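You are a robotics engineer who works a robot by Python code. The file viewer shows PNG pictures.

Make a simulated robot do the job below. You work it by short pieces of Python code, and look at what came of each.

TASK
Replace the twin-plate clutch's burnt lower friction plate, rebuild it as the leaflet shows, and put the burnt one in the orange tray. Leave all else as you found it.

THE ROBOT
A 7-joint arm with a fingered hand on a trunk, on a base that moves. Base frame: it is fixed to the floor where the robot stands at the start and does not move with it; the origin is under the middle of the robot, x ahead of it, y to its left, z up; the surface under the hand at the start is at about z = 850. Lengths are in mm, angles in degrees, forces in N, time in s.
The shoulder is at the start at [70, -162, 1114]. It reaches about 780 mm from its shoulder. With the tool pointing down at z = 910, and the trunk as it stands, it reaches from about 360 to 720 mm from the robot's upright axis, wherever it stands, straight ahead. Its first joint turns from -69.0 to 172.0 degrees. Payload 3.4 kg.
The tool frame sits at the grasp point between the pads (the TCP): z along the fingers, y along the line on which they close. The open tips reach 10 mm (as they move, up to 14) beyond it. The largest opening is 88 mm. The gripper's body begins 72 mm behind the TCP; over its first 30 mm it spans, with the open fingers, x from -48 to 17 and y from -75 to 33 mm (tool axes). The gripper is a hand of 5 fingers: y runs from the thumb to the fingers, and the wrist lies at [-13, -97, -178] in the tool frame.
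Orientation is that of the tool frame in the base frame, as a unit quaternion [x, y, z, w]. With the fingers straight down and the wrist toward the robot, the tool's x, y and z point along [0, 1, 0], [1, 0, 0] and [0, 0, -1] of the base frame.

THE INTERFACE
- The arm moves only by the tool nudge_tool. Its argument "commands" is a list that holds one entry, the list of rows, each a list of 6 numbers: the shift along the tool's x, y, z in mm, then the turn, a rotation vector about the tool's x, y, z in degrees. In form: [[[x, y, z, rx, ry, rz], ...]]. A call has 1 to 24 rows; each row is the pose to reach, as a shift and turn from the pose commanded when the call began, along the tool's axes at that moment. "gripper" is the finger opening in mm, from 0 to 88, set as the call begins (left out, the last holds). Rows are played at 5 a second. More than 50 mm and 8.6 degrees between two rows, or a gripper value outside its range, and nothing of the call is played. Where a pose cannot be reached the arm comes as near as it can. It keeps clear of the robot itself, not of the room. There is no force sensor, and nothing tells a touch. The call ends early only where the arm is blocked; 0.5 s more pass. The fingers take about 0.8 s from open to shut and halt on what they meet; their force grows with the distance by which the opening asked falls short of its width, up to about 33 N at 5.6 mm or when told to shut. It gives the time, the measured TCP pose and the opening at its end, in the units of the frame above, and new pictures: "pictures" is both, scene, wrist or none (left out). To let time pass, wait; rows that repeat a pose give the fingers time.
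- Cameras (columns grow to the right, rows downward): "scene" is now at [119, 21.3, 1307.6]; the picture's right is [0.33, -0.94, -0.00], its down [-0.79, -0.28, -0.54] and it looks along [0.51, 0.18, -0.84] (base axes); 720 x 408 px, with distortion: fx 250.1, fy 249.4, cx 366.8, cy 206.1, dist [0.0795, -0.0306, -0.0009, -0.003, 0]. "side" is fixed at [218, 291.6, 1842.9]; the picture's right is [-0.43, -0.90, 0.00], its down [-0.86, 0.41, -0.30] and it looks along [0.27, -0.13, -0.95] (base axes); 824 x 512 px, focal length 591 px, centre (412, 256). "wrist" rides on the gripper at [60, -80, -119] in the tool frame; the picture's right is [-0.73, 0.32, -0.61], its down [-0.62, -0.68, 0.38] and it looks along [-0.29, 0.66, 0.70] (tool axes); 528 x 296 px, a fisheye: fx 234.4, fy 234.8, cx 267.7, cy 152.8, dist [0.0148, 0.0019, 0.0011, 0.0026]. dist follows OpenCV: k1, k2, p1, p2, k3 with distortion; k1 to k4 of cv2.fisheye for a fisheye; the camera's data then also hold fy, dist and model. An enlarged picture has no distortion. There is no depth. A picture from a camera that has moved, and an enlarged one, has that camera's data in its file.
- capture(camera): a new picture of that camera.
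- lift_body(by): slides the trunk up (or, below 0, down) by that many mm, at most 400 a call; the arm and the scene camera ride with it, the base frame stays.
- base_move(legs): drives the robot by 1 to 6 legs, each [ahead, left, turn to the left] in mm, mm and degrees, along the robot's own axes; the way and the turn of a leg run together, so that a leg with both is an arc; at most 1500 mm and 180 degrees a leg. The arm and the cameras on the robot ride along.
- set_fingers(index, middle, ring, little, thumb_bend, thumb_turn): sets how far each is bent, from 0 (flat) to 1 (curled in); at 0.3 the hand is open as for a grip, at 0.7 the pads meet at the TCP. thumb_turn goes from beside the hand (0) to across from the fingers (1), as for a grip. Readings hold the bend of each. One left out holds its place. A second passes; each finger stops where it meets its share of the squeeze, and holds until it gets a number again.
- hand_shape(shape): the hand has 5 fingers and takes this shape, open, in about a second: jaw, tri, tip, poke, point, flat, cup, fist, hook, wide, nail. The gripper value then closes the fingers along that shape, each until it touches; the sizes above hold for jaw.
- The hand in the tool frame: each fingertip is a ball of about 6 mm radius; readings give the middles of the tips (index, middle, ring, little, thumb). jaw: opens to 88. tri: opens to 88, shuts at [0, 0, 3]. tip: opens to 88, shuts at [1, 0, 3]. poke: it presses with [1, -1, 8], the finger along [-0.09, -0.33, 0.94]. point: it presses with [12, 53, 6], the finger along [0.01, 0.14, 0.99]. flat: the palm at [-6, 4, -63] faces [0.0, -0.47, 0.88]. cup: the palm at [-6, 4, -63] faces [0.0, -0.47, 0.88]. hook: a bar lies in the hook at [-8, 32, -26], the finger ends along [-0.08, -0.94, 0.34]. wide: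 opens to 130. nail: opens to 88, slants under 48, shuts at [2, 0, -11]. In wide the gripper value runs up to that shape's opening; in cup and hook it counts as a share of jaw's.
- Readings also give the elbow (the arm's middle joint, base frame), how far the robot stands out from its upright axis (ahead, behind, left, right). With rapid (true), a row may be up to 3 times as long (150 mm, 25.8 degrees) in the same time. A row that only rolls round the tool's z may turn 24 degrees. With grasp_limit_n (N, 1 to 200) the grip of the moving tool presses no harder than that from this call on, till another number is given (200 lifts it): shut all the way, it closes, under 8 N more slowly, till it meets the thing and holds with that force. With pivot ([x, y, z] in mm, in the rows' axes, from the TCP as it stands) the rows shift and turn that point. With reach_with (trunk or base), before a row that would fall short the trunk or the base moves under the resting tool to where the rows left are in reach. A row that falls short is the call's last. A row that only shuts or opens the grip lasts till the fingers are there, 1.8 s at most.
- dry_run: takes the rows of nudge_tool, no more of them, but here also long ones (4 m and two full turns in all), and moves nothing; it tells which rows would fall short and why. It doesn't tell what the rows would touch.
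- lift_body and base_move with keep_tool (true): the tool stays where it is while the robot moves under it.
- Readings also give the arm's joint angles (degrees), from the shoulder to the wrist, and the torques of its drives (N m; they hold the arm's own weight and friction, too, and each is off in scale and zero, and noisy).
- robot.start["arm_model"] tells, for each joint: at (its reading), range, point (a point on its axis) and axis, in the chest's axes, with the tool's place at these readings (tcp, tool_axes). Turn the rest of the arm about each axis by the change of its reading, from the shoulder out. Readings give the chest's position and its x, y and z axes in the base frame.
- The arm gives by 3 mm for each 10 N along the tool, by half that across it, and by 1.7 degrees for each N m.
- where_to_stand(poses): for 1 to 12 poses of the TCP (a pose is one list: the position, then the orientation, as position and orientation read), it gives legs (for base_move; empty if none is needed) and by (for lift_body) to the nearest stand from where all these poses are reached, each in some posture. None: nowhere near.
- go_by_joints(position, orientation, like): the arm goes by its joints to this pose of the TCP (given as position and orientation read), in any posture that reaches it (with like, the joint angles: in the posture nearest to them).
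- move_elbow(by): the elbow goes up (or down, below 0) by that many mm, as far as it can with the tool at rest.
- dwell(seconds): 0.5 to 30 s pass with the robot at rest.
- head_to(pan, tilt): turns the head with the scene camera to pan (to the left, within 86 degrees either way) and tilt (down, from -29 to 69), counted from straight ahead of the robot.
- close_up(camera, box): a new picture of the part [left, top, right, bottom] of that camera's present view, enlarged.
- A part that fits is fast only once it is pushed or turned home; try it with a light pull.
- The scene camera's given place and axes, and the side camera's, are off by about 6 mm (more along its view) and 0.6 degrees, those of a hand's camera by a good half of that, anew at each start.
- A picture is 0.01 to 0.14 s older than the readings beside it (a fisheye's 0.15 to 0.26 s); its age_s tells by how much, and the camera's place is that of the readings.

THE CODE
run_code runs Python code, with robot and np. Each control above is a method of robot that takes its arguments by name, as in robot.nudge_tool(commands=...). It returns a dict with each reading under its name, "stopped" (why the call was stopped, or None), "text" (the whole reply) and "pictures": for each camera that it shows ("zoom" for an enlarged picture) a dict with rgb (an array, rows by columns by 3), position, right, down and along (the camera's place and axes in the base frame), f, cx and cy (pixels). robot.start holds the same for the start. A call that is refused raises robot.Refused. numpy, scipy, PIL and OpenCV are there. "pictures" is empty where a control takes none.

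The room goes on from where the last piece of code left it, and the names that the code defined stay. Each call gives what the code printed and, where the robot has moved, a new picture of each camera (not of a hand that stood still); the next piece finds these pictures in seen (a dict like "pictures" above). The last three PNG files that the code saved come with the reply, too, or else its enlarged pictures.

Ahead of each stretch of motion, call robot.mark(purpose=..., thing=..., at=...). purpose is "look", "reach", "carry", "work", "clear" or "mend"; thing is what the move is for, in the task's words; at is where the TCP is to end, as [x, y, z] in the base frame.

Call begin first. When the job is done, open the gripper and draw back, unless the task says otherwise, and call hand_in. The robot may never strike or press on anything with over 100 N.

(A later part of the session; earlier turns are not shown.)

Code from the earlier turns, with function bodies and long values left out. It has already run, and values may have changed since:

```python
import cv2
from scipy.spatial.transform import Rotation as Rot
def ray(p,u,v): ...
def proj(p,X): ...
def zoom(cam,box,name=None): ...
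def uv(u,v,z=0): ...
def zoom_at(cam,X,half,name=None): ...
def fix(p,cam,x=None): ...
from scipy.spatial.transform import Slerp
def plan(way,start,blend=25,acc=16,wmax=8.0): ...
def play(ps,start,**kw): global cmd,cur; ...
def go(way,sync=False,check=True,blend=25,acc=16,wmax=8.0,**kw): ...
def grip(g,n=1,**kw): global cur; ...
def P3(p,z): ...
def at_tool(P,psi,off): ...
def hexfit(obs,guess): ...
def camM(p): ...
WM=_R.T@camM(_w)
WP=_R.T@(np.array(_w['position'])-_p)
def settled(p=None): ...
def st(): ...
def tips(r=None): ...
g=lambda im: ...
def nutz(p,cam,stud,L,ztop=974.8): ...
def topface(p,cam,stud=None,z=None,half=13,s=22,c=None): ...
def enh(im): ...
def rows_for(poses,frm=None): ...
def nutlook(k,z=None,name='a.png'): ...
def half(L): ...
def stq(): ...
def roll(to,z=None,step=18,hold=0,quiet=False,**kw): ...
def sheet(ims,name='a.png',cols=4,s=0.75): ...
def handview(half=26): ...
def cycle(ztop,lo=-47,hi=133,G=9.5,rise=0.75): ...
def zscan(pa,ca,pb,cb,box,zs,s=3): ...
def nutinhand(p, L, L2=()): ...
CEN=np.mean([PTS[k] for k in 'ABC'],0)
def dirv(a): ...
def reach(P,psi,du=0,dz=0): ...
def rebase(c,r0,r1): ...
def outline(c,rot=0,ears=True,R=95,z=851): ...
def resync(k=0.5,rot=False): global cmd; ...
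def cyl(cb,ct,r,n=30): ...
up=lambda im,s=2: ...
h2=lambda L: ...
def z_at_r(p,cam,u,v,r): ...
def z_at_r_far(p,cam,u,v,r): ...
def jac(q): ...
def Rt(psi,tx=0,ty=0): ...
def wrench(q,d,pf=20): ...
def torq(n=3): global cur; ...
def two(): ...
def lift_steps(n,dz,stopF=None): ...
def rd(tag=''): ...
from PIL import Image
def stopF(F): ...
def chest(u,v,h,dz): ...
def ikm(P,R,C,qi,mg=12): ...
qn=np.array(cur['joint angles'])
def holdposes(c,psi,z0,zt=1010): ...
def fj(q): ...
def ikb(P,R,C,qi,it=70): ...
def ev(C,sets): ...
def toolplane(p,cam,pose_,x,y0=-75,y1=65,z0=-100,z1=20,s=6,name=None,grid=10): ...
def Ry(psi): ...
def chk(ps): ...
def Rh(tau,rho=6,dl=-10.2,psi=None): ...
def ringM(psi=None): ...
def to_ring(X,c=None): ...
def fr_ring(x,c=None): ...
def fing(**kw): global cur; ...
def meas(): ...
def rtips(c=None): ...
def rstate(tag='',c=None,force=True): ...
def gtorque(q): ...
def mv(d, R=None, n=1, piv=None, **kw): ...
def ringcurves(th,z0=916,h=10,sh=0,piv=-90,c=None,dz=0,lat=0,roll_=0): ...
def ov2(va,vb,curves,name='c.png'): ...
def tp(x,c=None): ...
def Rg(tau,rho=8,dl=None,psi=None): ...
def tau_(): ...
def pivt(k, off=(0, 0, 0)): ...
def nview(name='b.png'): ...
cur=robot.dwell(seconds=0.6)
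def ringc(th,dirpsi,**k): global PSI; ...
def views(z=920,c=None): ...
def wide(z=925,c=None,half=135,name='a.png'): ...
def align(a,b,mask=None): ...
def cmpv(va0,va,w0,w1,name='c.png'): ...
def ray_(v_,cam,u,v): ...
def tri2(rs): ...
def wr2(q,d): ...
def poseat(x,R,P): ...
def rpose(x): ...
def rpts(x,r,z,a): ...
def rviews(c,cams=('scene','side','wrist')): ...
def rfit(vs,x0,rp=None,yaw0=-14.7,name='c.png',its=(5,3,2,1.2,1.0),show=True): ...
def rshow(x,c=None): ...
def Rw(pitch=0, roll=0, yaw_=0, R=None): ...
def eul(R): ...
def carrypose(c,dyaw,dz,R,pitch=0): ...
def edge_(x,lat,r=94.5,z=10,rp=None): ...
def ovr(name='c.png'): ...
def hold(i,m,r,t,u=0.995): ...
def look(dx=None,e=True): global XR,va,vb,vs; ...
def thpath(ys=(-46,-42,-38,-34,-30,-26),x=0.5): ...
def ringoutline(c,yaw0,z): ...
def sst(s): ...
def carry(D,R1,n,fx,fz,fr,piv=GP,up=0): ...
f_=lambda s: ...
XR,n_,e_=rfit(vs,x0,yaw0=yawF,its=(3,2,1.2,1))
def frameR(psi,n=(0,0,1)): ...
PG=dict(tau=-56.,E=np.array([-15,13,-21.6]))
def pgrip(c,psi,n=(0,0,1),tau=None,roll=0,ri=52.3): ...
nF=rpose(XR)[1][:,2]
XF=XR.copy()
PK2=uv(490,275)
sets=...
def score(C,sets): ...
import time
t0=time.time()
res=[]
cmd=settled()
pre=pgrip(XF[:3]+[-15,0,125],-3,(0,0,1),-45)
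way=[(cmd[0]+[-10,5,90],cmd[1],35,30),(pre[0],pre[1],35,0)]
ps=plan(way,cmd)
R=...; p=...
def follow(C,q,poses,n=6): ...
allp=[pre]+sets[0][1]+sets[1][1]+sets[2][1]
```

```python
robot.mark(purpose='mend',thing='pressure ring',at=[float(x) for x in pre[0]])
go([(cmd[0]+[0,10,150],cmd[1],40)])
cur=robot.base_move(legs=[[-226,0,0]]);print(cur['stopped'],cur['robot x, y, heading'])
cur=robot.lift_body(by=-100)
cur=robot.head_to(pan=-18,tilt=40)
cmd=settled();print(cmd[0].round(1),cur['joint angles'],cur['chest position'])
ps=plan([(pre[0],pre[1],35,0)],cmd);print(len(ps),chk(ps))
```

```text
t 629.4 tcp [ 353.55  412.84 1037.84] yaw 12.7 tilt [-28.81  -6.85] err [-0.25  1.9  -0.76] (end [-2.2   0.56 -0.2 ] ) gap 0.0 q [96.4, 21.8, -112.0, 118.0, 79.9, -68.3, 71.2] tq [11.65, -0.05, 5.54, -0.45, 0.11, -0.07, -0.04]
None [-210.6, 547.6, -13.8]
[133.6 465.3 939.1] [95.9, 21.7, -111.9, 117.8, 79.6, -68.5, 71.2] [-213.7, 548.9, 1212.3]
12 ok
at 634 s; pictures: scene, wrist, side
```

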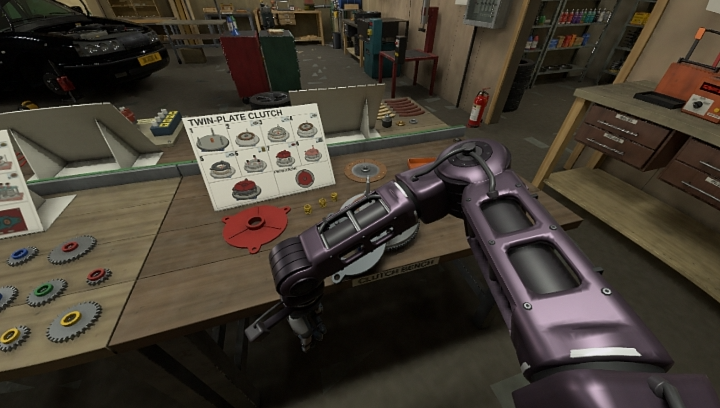

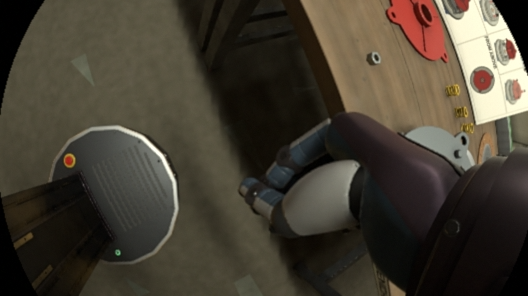

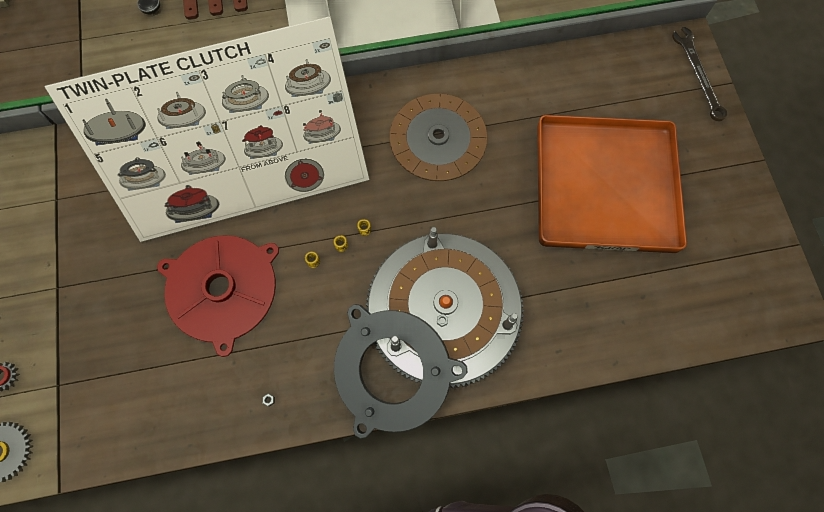

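```python
cur=robot.hand_shape(shape='hook');print(cur['text'])
go([(pre[0],pre[1],35,0)])
print(cur['text'])
z1=zoom_at('scene',cmd[0]+cmd[1]@[-10,0,-60],40);Image.fromarray(g(z1['rgb'])).save('a.png')
z2=zoom_at('side',cmd[0]+cmd[1]@[-10,0,-60],80);Image.fromarray(g(z2['rgb'])).save('b.png')
z3=zoom('wrist',[200,40,420,260]);Image.fromarray(g(z3['rgb'])).save('c.png')
```

```text
time: 635.8
position: [132.6, 465.6, 938.4]
orientation: [0.6, 0.753, -0.213, -0.164]
finger_gap: 40.0
shape: hook
bend: [0.58, 0.51, 0.55, 0.63, 0.33, 0.15]
fingertips: [[7.1, 28.5, -15.0], [-9.6, 33.0, -7.9], [-23.5, 27.8, -10.8], [-38.8, 20.9, -24.3], [41.9, 41.4, -33.8]]
joint angles: [95.9, 21.7, -111.9, 117.8, 79.6, -68.5, 71.2]
joint torques: [11.26, -0.66, 5.2, -0.32, 0.02, 0.03, -0.04]
elbow: [81.4, 218.6, 1233.2]
trunk travel left (down, up): [-696.0, 244.0]
robot x, y, heading: [-210.8, 547.7, -13.8]
stands out: [436.0, 261.0, 261.0, 317.0]
chest position: [-213.8, 548.8, 1212.3]
chest axes: [[0.9714, -0.2373, -0.0009], [0.2373, 0.9714, 0.0011], [0.0006, -0.0013, 1.0]]
head pan, tilt: [-18.0, 40.0]
t 638.7 tcp [276.1  289.5  999.28] yaw -2.9 tilt [40.64 -1.95] err [-1.39 -0.12  1.13] (end [-2.29  0.88  0.65] ) gap 40.1 q [78.2, 56.8, -111.0, 124.3, -26.6, -61.5, 109.7] tq [9.0, 0.71, 5.39, 0.97, -0.6, -0.33, 0.05]
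time: 638.7
position: [275.2, 290.5, 998.8]
orientation: [0.67, 0.636, 0.265, 0.278]
finger_gap: 40.1
shape: hook
bend: [0.59, 0.52, 0.57, 0.67, 0.76, 0.13]
fingertips: [[7.3, 28.2, -13.7], [-8.7, 31.4, -8.0], [-23.5, 26.9, -13.4], [-39.0, 18.0, -26.4], [41.3, 40.7, -34.8]]
joint angles: [78.2, 56.8, -111.0, 124.3, -26.6, -61.5, 109.7]
joint torques: [9.0, 0.71, 5.39, 0.97, -0.6, -0.33, 0.05]
elbow: [-65.2, 93.0, 1162.1]
joints allow a turn about the tool's z of: [20.0, -270.0]
trunk travel left (down, up): [-696.0, 244.0]
robot x, y, heading: [-210.8, 547.7, -13.8]
stands out: [572.0, 261.0, 261.0, 475.0]
chest position: [-215.7, 548.0, 1209.8]
chest axes: [[0.9714, -0.2373, -0.0006], [0.2373, 0.9714, 0.0019], [0.0001, -0.002, 1.0]]
head pan, tilt: [-18.0, 40.0]
at 639 s; pictures: scene, wrist, side, a.png, b.png, c.png
```

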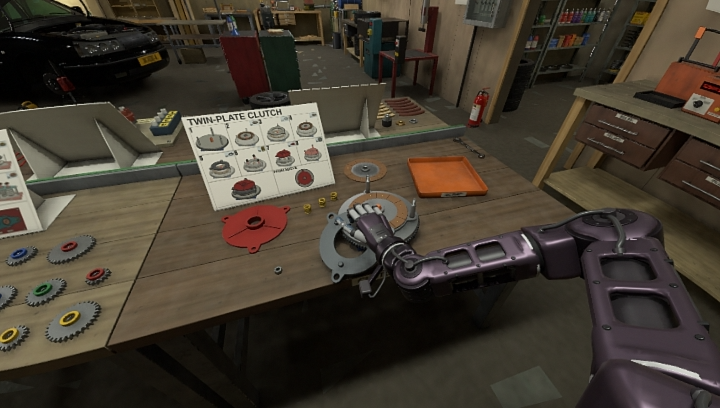

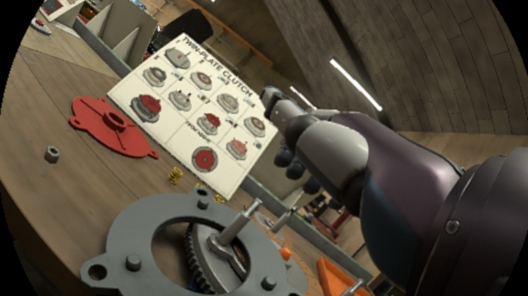

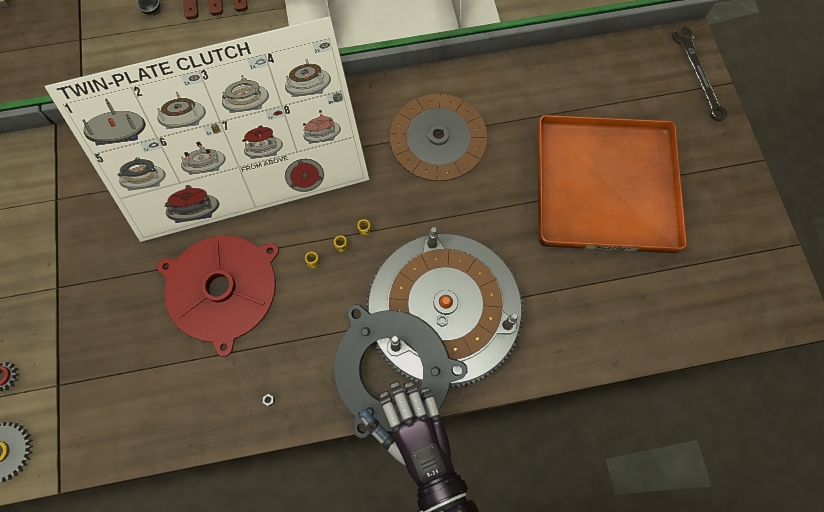

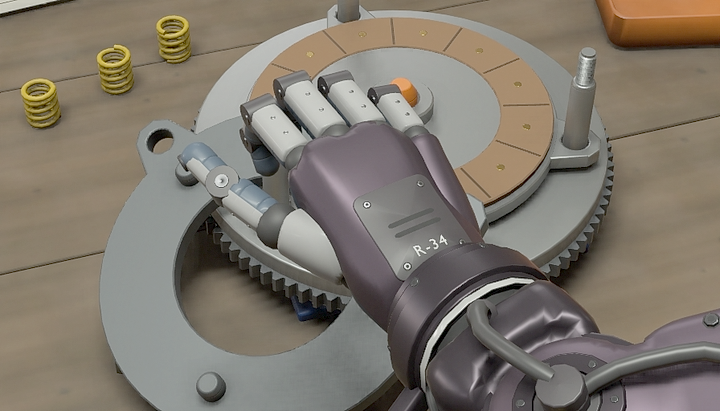

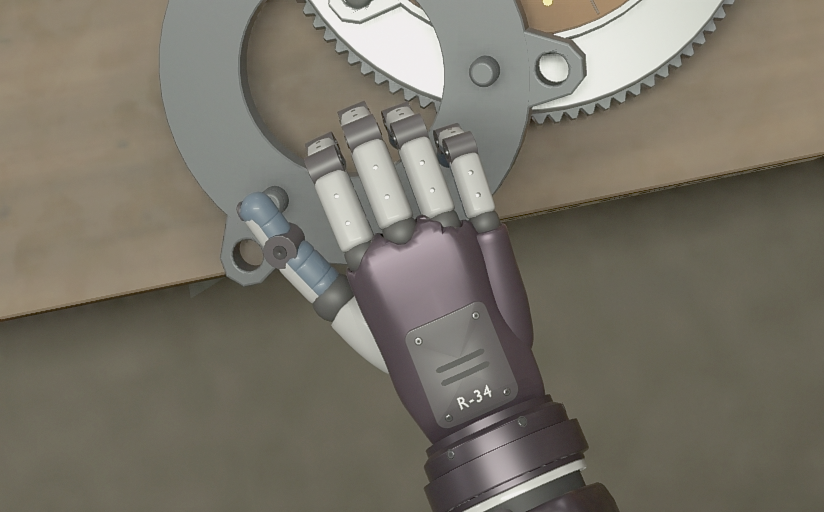

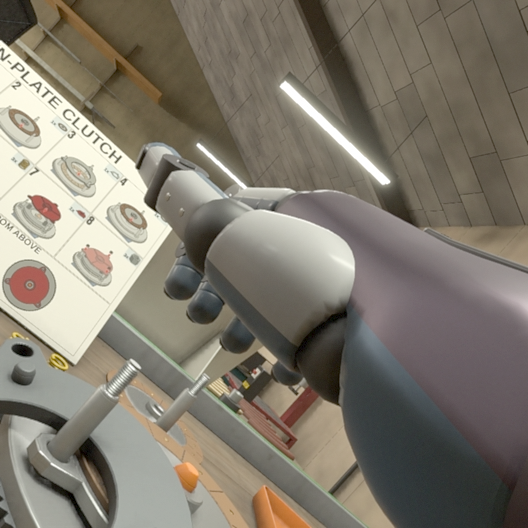

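```python
pm,Rm=settled()
def tt(nm,*rs):
    X,e=tri2(rs);print(nm,(Rm.T@(X-pm)).round(1),e);return Rm.T@(X-pm)
za=zoom_at('scene',pm+Rm@[0,30,-35],20);Image.fromarray(g(za['rgb'])).save('a.png')
zb=zoom_at('side',pm+Rm@[0,30,-35],42);Image.fromarray(g(zb['rgb'])).save('b.png')
zc=zoom('wrist',[240,80,380,240]);Image.fromarray(g(zc['rgb'])).save('c.png')
for k,t in enumerate(cur['fingertips']):
    X=pm+Rm@np.array(t);print(k,proj(fix(za,'scene'),X).round(0),proj(fix(zb,'side'),X).round(0),proj(fix(zc,'wrist'),X).round(0))
```

```text
0 [[300. 236.]] [[373. 226.]] [[164. 255.]]
1 [[351. 202.]] [[430. 171.]] [[198. 294.]]
2 [[423. 196.]] [[503. 174.]] [[251. 336.]]
3 [[516. 205.]] [[595. 211.]] [[331. 389.]]
4 [[164. 227.]] [[232. 308.]] [[130.  77.]]
at 639 s; pictures: a.png, b.png, c.png
```

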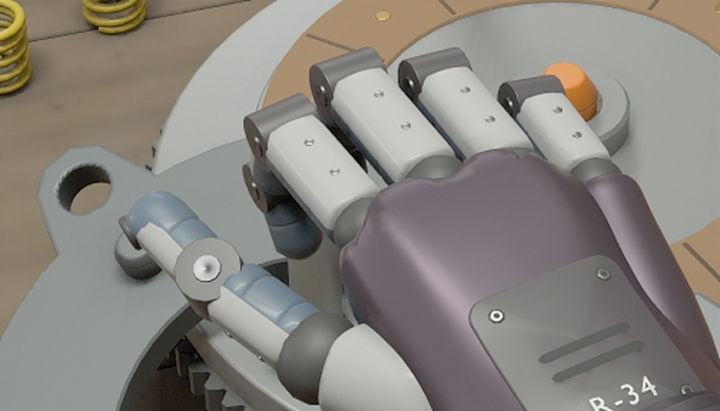

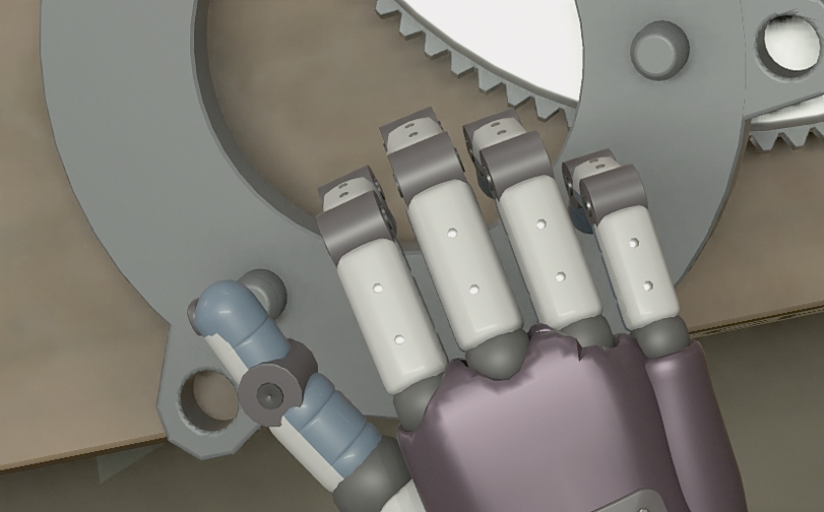

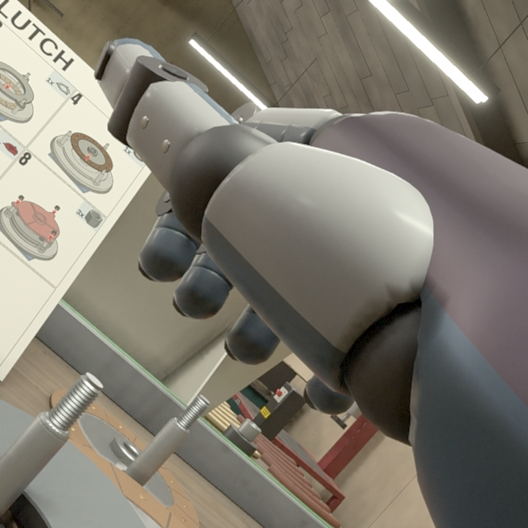

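```python
S_=lambda u,v:ray_(za,'scene',u,v);D_=lambda u,v:ray_(zb,'side',u,v);W_=lambda u,v:ray_(zc,'wrist',u,v)
K={}
for nm,a,b in (('I.dot1',(310,143),(378,288)),('I.dot2',(335,172),(399,340)),('M.dot1',(379,94),(452,233)),('M.dot2',(406,126),(474,289)),('R.dot1',(466,90),(541,224)),('R.dot2',(491,119),(560,277)),('L.dot1',(559,110),(633,243)),('L.dot2',(577,135),(647,286)),
   ('I.MCP',(361,224),(422,402)),('M.MCP',(434,180),(497,352)),('R.MCP',(518,172),(586,340)),('L.MCP',(596,178),(660,335)),
   ('I.PIP',(283,129),(355,227)),('M.PIP',(350,82),(424,168)),('R.PIP',(437,75),(514,163)),('L.PIP',(533,97),(612,195)),
   ('I.DIP',(278,178),(350,194)),('T.IP',(206,267),(270,395)),('T.MCP',(318,356),(374,482)),('T.tip',(160,222),(228,312))):
    K[nm]=tt(nm,S_(*a),D_(*b))
tt('T.MCP3',S_(318,356),D_(374,482),W_(228,178));tt('T.tip3',S_(160,222),D_(228,312),W_(130,72))
o,d=W_(385,372);print('CMC ray',(Rm.T@(o-pm)).round(1),(Rm.T@d).round(3))
```

```text
I.dot1 [ 10.9  46.6 -53.8] [np.float64(0.0), np.float64(0.0)]
I.dot2 [ 10.8  39.1 -62.4] [np.float64(0.02), np.float64(0.02)]
M.dot1 [ -7.6  51.4 -52.7] [np.float64(0.03), np.float64(0.03)]
M.dot2 [ -7.5  43.  -61.7] [np.float64(0.03), np.float64(0.03)]
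R.dot1 [-25.6  45.9 -54.9] [np.float64(0.1), np.float64(0.1)]
R.dot2 [-25.1  38.3 -63.6] [np.float64(0.16), np.float64(0.16)]
L.dot1 [-42.2  35.  -59.4] [np.float64(0.22), np.float64(0.22)]
L.dot2 [-41.3  28.8 -66.1] [np.float64(0.09), np.float64(0.09)]
I.MCP [ 11.4  27.3 -69.1] [np.float64(0.28), np.float64(0.28)]
M.MCP [ -7.   30.5 -67.9] [np.float64(0.09), np.float64(0.09)]
R.MCP [-24.7  25.8 -69.9] [np.float64(0.47), np.float64(0.47)]
L.MCP [-40.   19.  -70.6] [np.float64(0.06), np.float64(0.06)]
I.PIP [ 10.7  51.6 -39.1] [np.float64(0.04), np.float64(0.04)]
M.PIP [ -7.8  56.5 -36.6] [np.float64(0.46), np.float64(0.46)]
R.PIP [-25.8  51.4 -40.6] [np.float64(0.49), np.float64(0.49)]
L.PIP [-42.3  39.6 -48.4] [np.float64(0.25), np.float64(0.25)]
I.DIP [  9.1  42.3 -17.8] [np.float64(0.3), np.float64(0.3)]
T.IP [ 40.3  29.9 -52. ] [np.float64(0.16), np.float64(0.16)]
T.MCP [ 27.2   5.2 -61.7] [np.float64(0.31), np.float64(0.31)]
T.tip [ 42.3  41.9 -36.7] [np.float64(0.04), np.float64(0.04)]
T.MCP3 [ 26.9   4.5 -60.5] [np.float64(0.71), np.float64(0.5), np.float64(0.48)]
T.tip3 [ 42.1  41.5 -35.6] [np.float64(0.5), np.float64(0.43), np.float64(0.39)]
CMC ray [  64.4  -76.7 -120.5] [-0.64  0.59  0.49]
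at 639 s; pictures: none, as the robot has not moved
```

```python
fing(index=0.86,middle=0.86,ring=0.86,little=0.0,thumb_bend=0.0,thumb_turn=0.0)
print(cur['fingertips'],cur['time'])
cur=robot.dwell(seconds=0.6);print(cur['bend'],cur['fingertips'])
pm,Rm=settled()
za=zoom_at('scene',pm+Rm@[0,20,-45],22);Image.fromarray(g(za['rgb'])).save('a.png')
zb=zoom_at('side',pm+Rm@[0,20,-45],48);Image.fromarray(g(zb['rgb'])).save('b.png')
zc=zoom('wrist',[240,80,420,260]);Image.fromarray(g(zc['rgb'])).save('c.png')
```

```text
639.9 bend [0.82, 0.83, 0.83, 0.38, 0.0, 0.06] tips [[3.6, -5.6, -17.6], [-8.2, -6.8, -21.1], [-20.8, -9.0, -25.1], [89.8, -38.2, -75.1]] None
[[3.6, -5.6, -17.6], [-8.2, -6.8, -21.1], [-20.8, -9.0, -25.1], [-42.1, 42.8, -21.9], [89.8, -38.2, -75.1]] 639.9
[0.86, 0.86, 0.86, 0.2, 0.0, 0.06] [[4.0, -13.8, -23.4], [-6.5, -11.1, -25.4], [-19.7, -14.3, -29.5], [-44.1, 54.4, -23.2], [89.1, -39.6, -76.3]]
at 641 s; pictures: scene, wrist, side, a.png, b.png, c.png
```

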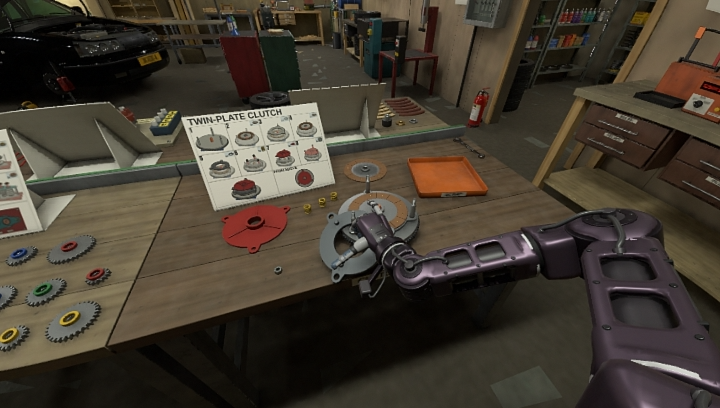

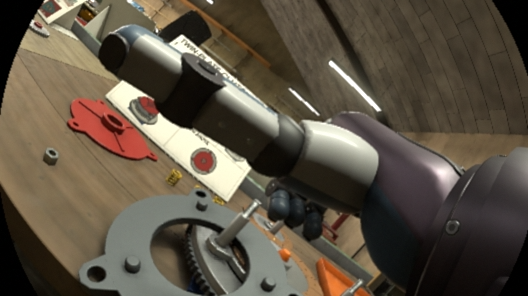

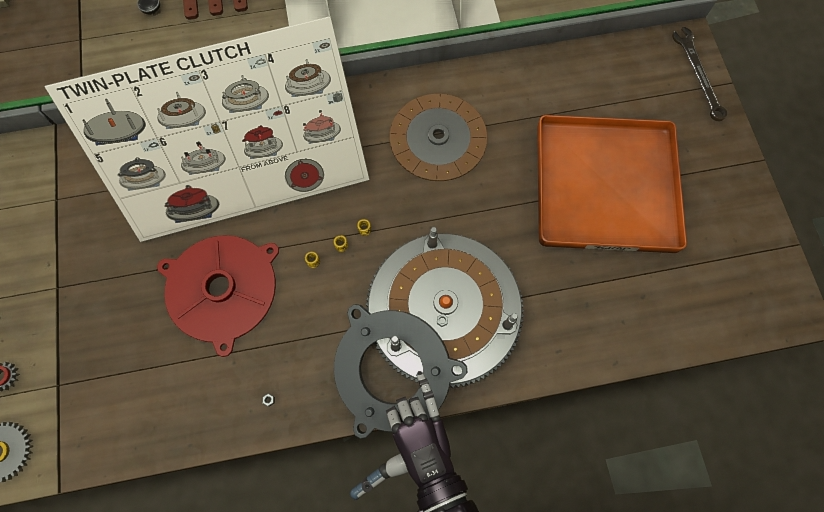

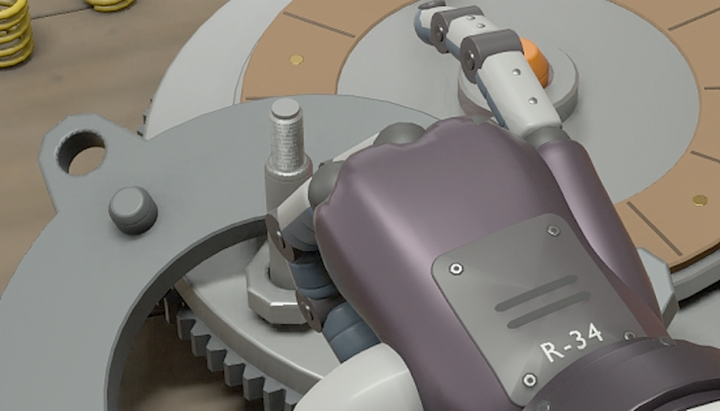

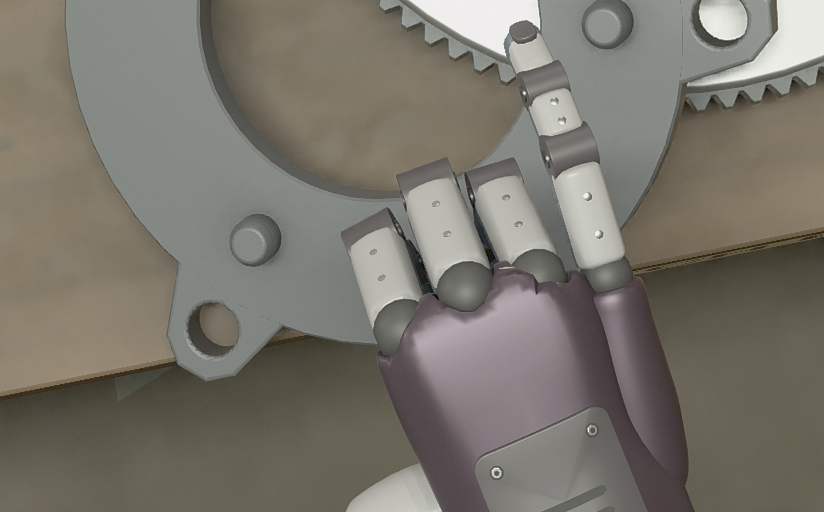

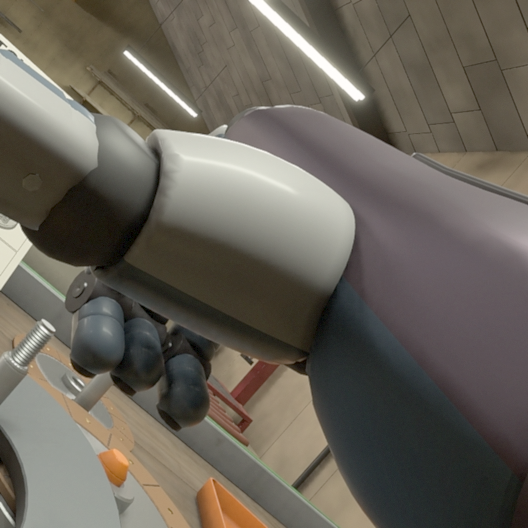

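```python
for cam in ['scene','side','wrist']:
    p=robot.capture(camera=cam)['pictures'][cam]
    Image.fromarray(cv2.resize(p['rgb'],None,fx=1.6,fy=1.6,interpolation=cv2.INTER_CUBIC)).save(cam+'_now.png')
print(cur['text'])
```

```text
time: 640.5
position: [275.1, 290.6, 998.7]
orientation: [0.669, 0.636, 0.265, 0.279]
finger_gap: 88.4
shape: fingers
bend: [0.86, 0.86, 0.86, 0.2, 0.0, 0.06]
fingertips: [[4.0, -13.8, -23.4], [-6.5, -11.1, -25.4], [-19.7, -14.3, -29.5], [-44.1, 54.4, -23.2], [89.1, -39.6, -76.3]]
joint angles: [78.2, 56.8, -111.0, 124.3, -26.5, -61.6, 109.7]
joint torques: [9.25, 0.55, 5.17, 0.88, -0.5, -0.24, 0.01]
elbow: [-65.2, 93.0, 1162.1]
trunk travel left (down, up): [-696.0, 244.0]
robot x, y, heading: [-210.8, 547.7, -13.8]
stands out: [575.0, 261.0, 261.0, 475.0]
chest position: [-215.7, 548.0, 1209.8]
chest axes: [[0.9714, -0.2373, -0.0006], [0.2373, 0.9714, 0.0018], [0.0001, -0.0019, 1.0]]
head pan, tilt: [-18.0, 40.0]
at 641 s; pictures: scene_now.png, side_now.png, wrist_now.png
```

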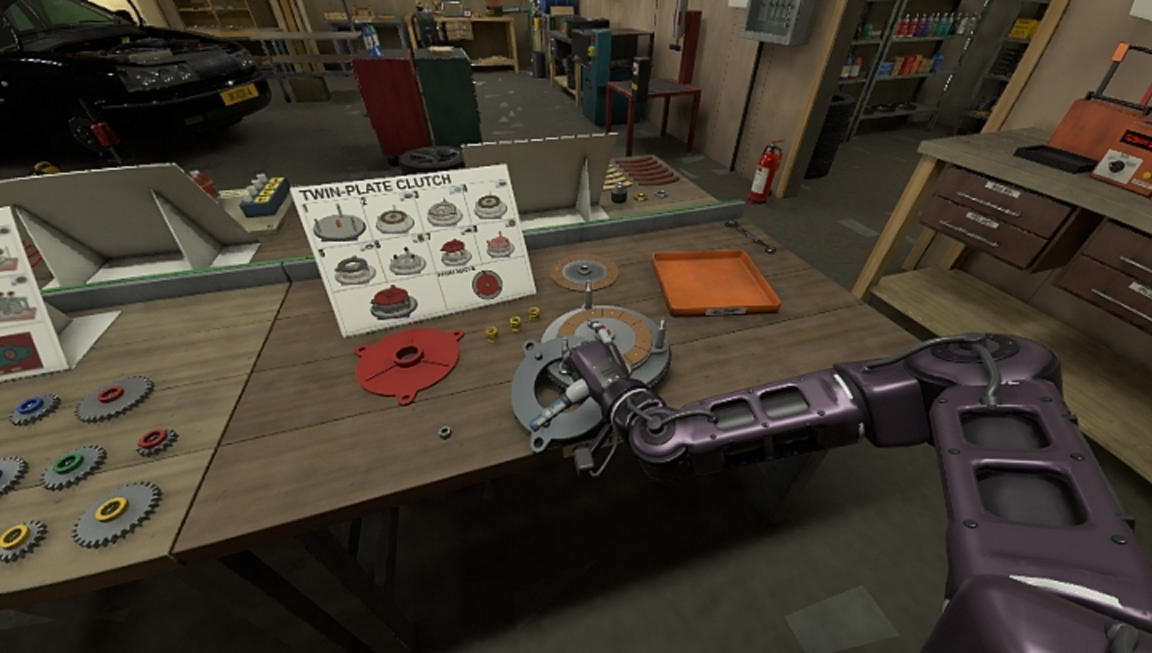

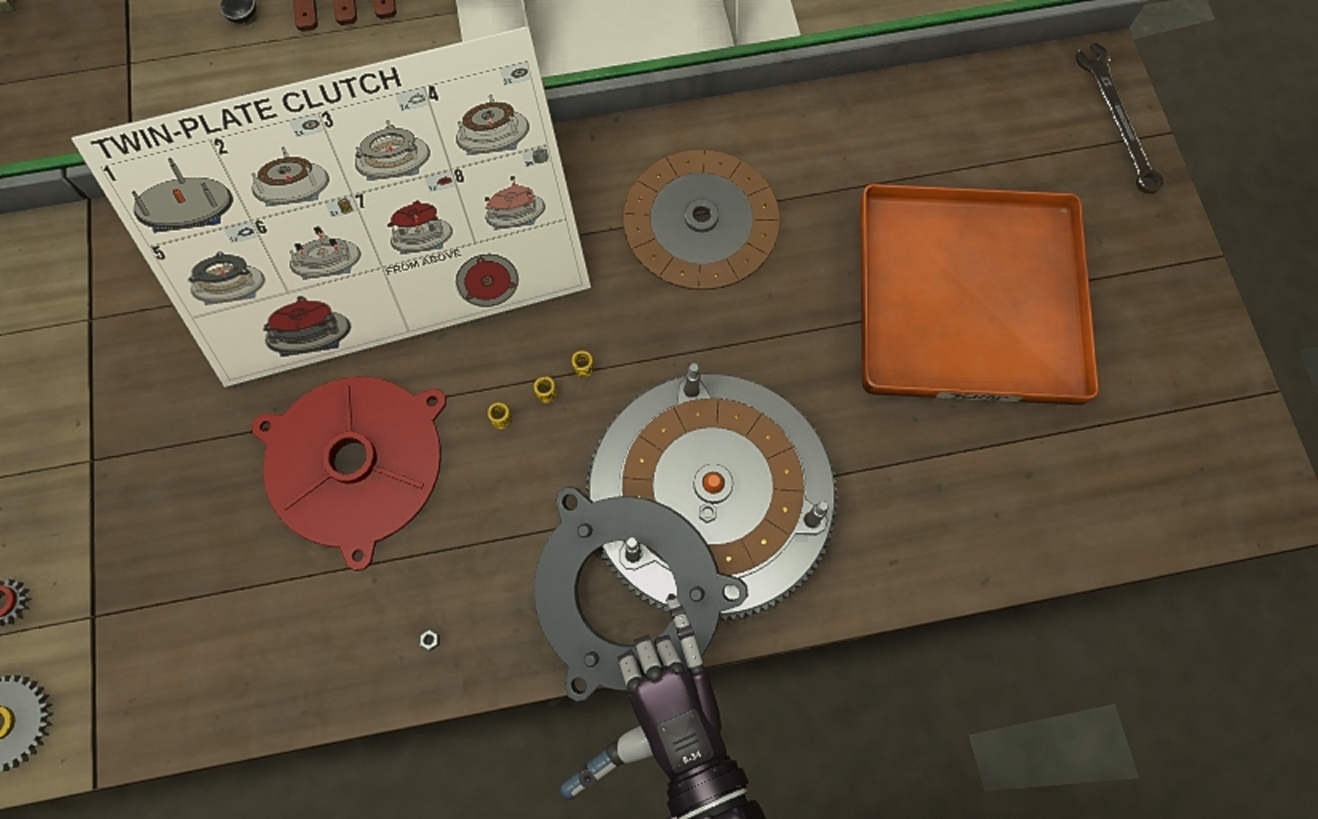

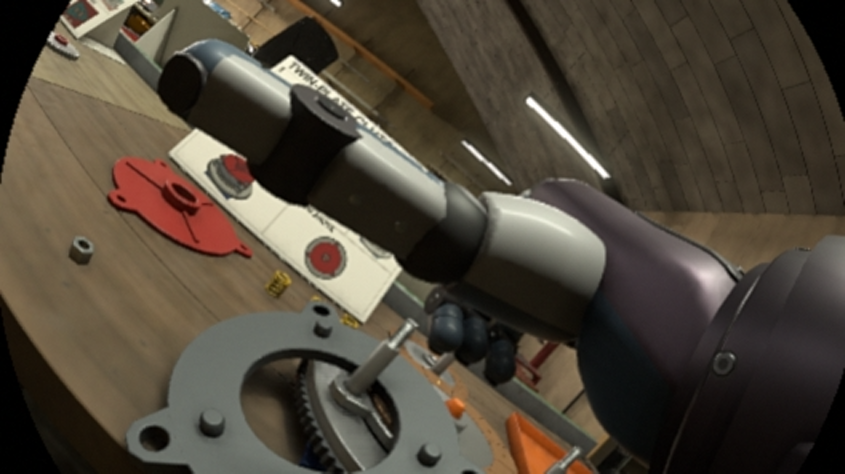

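```python
print(cur['text'][:60]); print(WP,WM)
pw=robot.capture(camera='wrist')['pictures']['wrist']
im=cv2.resize(g(pw['rgb']),None,fx=2.6,fy=2.6,interpolation=cv2.INTER_CUBIC)
# draw palm-frame grid on wrist picture
pa=np.array([0,.88,.47]);pn=np.array([0,-.47,.88]);pa/=np.linalg.norm(pa);pn/=np.linalg.norm(pn);P0=np.array([0,4,-63.])
def palm2tool(x,a,n): return P0+np.array([x,0,0])+a*pa+n*pn
pm,Rm=settled()
q=fix(pw,'wrist')
im2=im.copy()
for n_,col in [(0,(255,0,0)),(10,(0,255,0))]:
    for x_ in (-25,-7,11):
        pts=np.array([pm+Rm@palm2tool(x_,a_,n_) for a_ in np.arange(-70,21,10)])
        u=proj(q,pts)*2.6+0.8
        cv2.polylines(im2,[u.astype(np.int32)],False,col,1)
        for k,a_ in enumerate(np.arange(-70,21,10)):
            cv2.circle(im2,tuple(u[k].astype(int)),2,col,-1)
            if a_ in(-60,-40,-20,0): cv2.putText(im2,f'{x_},{a_}',tuple(u[k].astype(int)),0,0.35,(255,255,0),1)
Image.fromarray(im2).save('a.png')
zs=zoom('scene',[315,190,435,300],'b.png')
zt=zoom('side',[335,365,485,512],'c.png')
```

```text
time: 640.5
position: [275.1, 290.6, 998.7]
orientation: [0.
[  60.07  -80.03 -118.83] [[-0.73 -0.62 -0.29]
 [ 0.32 -0.68  0.66]
 [-0.61  0.38  0.7 ]]
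at 641 s; pictures: a.png, b.png, c.png
```

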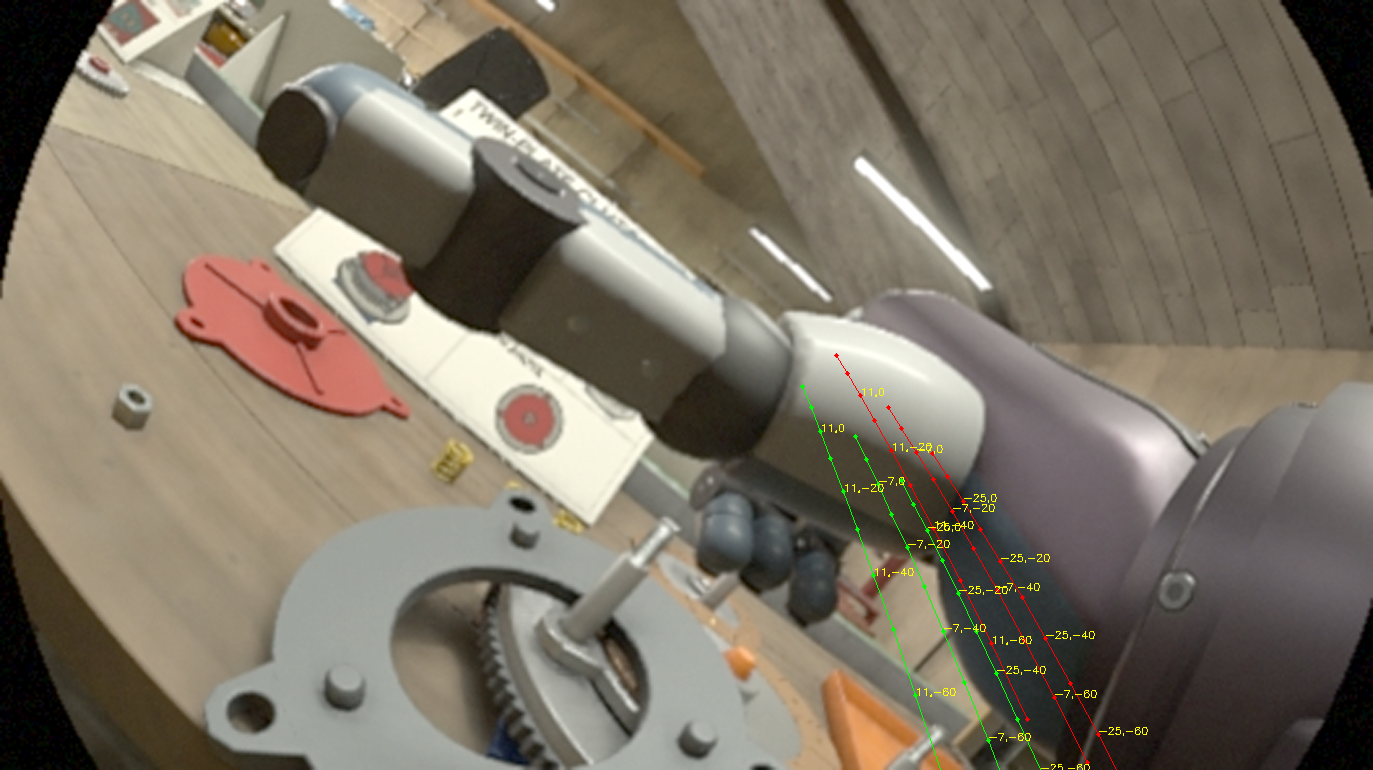

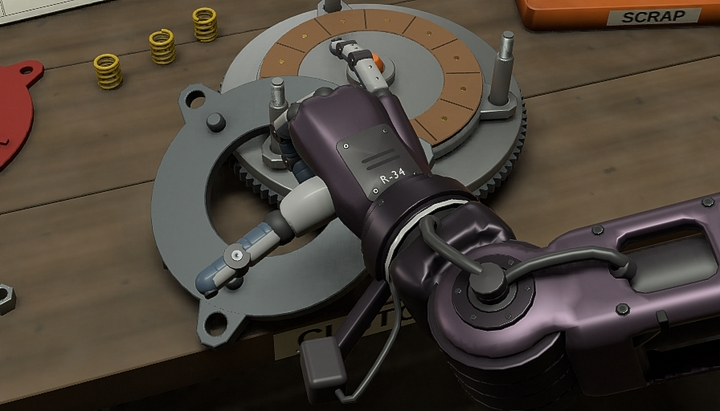

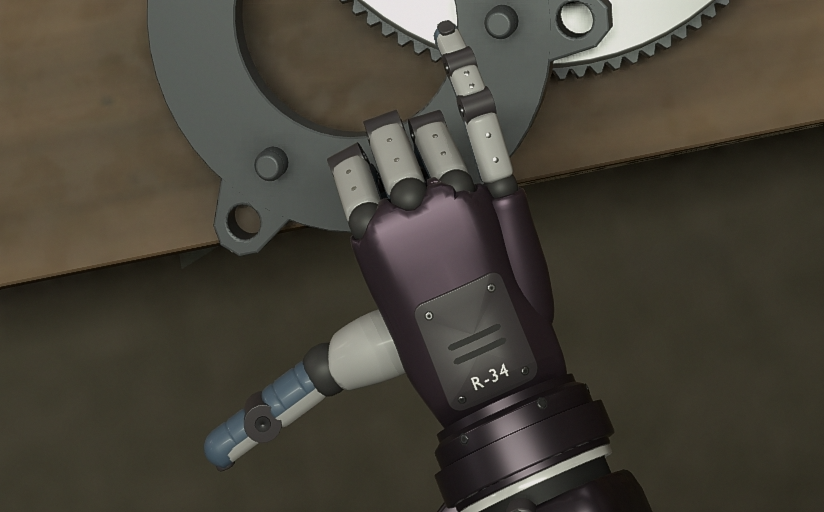

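```python
def wray(p,u,v):
    return ray(fix(p,'wrist'),u,v)
def topalm(t):
    d=np.array(t)-P0;return np.array([d[0],d@pa,d@pn]).round(1)
w=lambda u,v:wray(pw,(u-.8)/2.6,(v-.8)/2.6)
X=tt('thMCP',ray_(zt,'side',320,368),ray_(zs,'scene',280,222),w(716,378));print(topalm(X))
X=tt('thIP',ray_(zt,'side',260,420),ray_(zs,'scene',238,259),w(490,240));print(topalm(X))
X=tt('thtip',ray_(zt,'side',222,449),ray_(zs,'scene',209,281),w(325,125));print(topalm(X),topalm(cur['fingertips'][4]))
X=tt('meta_mid',ray_(zt,'side',365,352),ray_(zs,'scene',308,203),w(865,425));print(topalm(X))
# lower outline of the metacarpal, cut with planes a=const
for uv_ in [(760,463),(830,505),(900,545),(935,560),(940,600),(960,660),(1000,720),(1050,765)]:
    o,d=w(*uv_);o=Rm.T@(o-pm);d=Rm.T@d
    print(uv_,[tuple(topalm(o+d*((a_-(o-P0)@pa)/(d@pa)))) for a_ in(-65,-55,-45,-35)])
X=tt('iPIP',ray_(za,'scene',277,237),ray_(zt,'side',332,163));print(topalm(X))
X=tt('iDIP',ray_(za,'scene',307,315),ray_(zc,'wrist',78,291));print(topalm(X))
Image.fromarray(g(za['rgb'])).save('a.png');Image.fromarray(g(zc['rgb'])).save('b.png')
```

```text
thMCP [ 44.1 -25.6 -72.6] [np.float64(2.59), np.float64(1.81), np.float64(1.9)]
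[ 44.1 -30.6   5.5]
thIP [ 72.7 -34.3 -75. ] [np.float64(1.71), np.float64(1.61), np.float64(1.15)]
[ 72.7 -39.5   7.5]
thtip [ 91.1 -38.6 -76.9] [np.float64(0.42), np.float64(1.61), np.float64(1.44)]
[ 91.1 -44.1   7.8] [ 89.1 -44.7   8.8]
meta_mid [ 26.6 -21.3 -79.2] [np.float64(2.28), np.float64(1.45), np.float64(2.72)]
[ 26.6 -30.   -2.4]
(760, 463) [(np.float64(47.5), np.float64(-65.0), np.float64(-0.8)), (np.float64(42.4), np.float64(-55.0), np.float64(2.8)), (np.float64(37.3), np.float64(-45.0), np.float64(6.3)), (np.float64(32.2), np.float64(-35.0), np.float64(9.9))]
(830, 505) [(np.float64(41.5), np.float64(-65.0), np.float64(-1.7)), (np.float64(34.6), np.float64(-55.0), np.float64(1.6)), (np.float64(27.8), np.float64(-45.0), np.float64(4.9)), (np.float64(20.9), np.float64(-35.0), np.float64(8.2))]
(900, 545) [(np.float64(34.7), np.float64(-65.0), np.float64(-2.8)), (np.float64(25.8), np.float64(-55.0), np.float64(0.1)), (np.float64(16.9), np.float64(-45.0), np.float64(3.1)), (np.float64(8.0), np.float64(-35.0), np.float64(6.0))]
(935, 560) [(np.float64(31.3), np.float64(-65.0), np.float64(-3.8)), (np.float64(21.3), np.float64(-55.0), np.float64(-1.1)), (np.float64(11.3), np.float64(-45.0), np.float64(1.6)), (np.float64(1.3), np.float64(-35.0), np.float64(4.3))]
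(940, 600) [(np.float64(27.2), np.float64(-65.0), np.float64(-1.6)), (np.float64(16.0), np.float64(-55.0), np.float64(1.7)), (np.float64(4.8), np.float64(-45.0), np.float64(5.0)), (np.float64(-6.4), np.float64(-35.0), np.float64(8.4))]
(960, 660) [(np.float64(18.7), np.float64(-65.0), np.float64(1.5)), (np.float64(5.0), np.float64(-55.0), np.float64(5.7)), (np.float64(-8.7), np.float64(-45.0), np.float64(10.0)), (np.float64(-22.5), np.float64(-35.0), np.float64(14.2))]
(1000, 720) [(np.float64(5.0), np.float64(-65.0), np.float64(4.1)), (np.float64(-12.8), np.float64(-55.0), np.float64(9.2)), (np.float64(-30.7), np.float64(-45.0), np.float64(14.3)), (np.float64(-48.5), np.float64(-35.0), np.float64(19.3))]
(1050, 765) [(np.float64(-13.0), np.float64(-65.0), np.float64(5.5)), (np.float64(-36.3), np.float64(-55.0), np.float64(10.9)), (np.float64(-59.6), np.float64(-45.0), np.float64(16.4)), (np.float64(-82.9), np.float64(-35.0), np.float64(21.9))]
iPIP [ 14.6  19.7 -24.4] [np.float64(0.32), np.float64(0.32)]
[14.6 32.  26.6]
iDIP [ 11.3  -1.1 -18.5] [np.float64(0.85), np.float64(0.85)]
[11.3 16.4 41.6]
at 641 s; pictures: a.png, b.png
```

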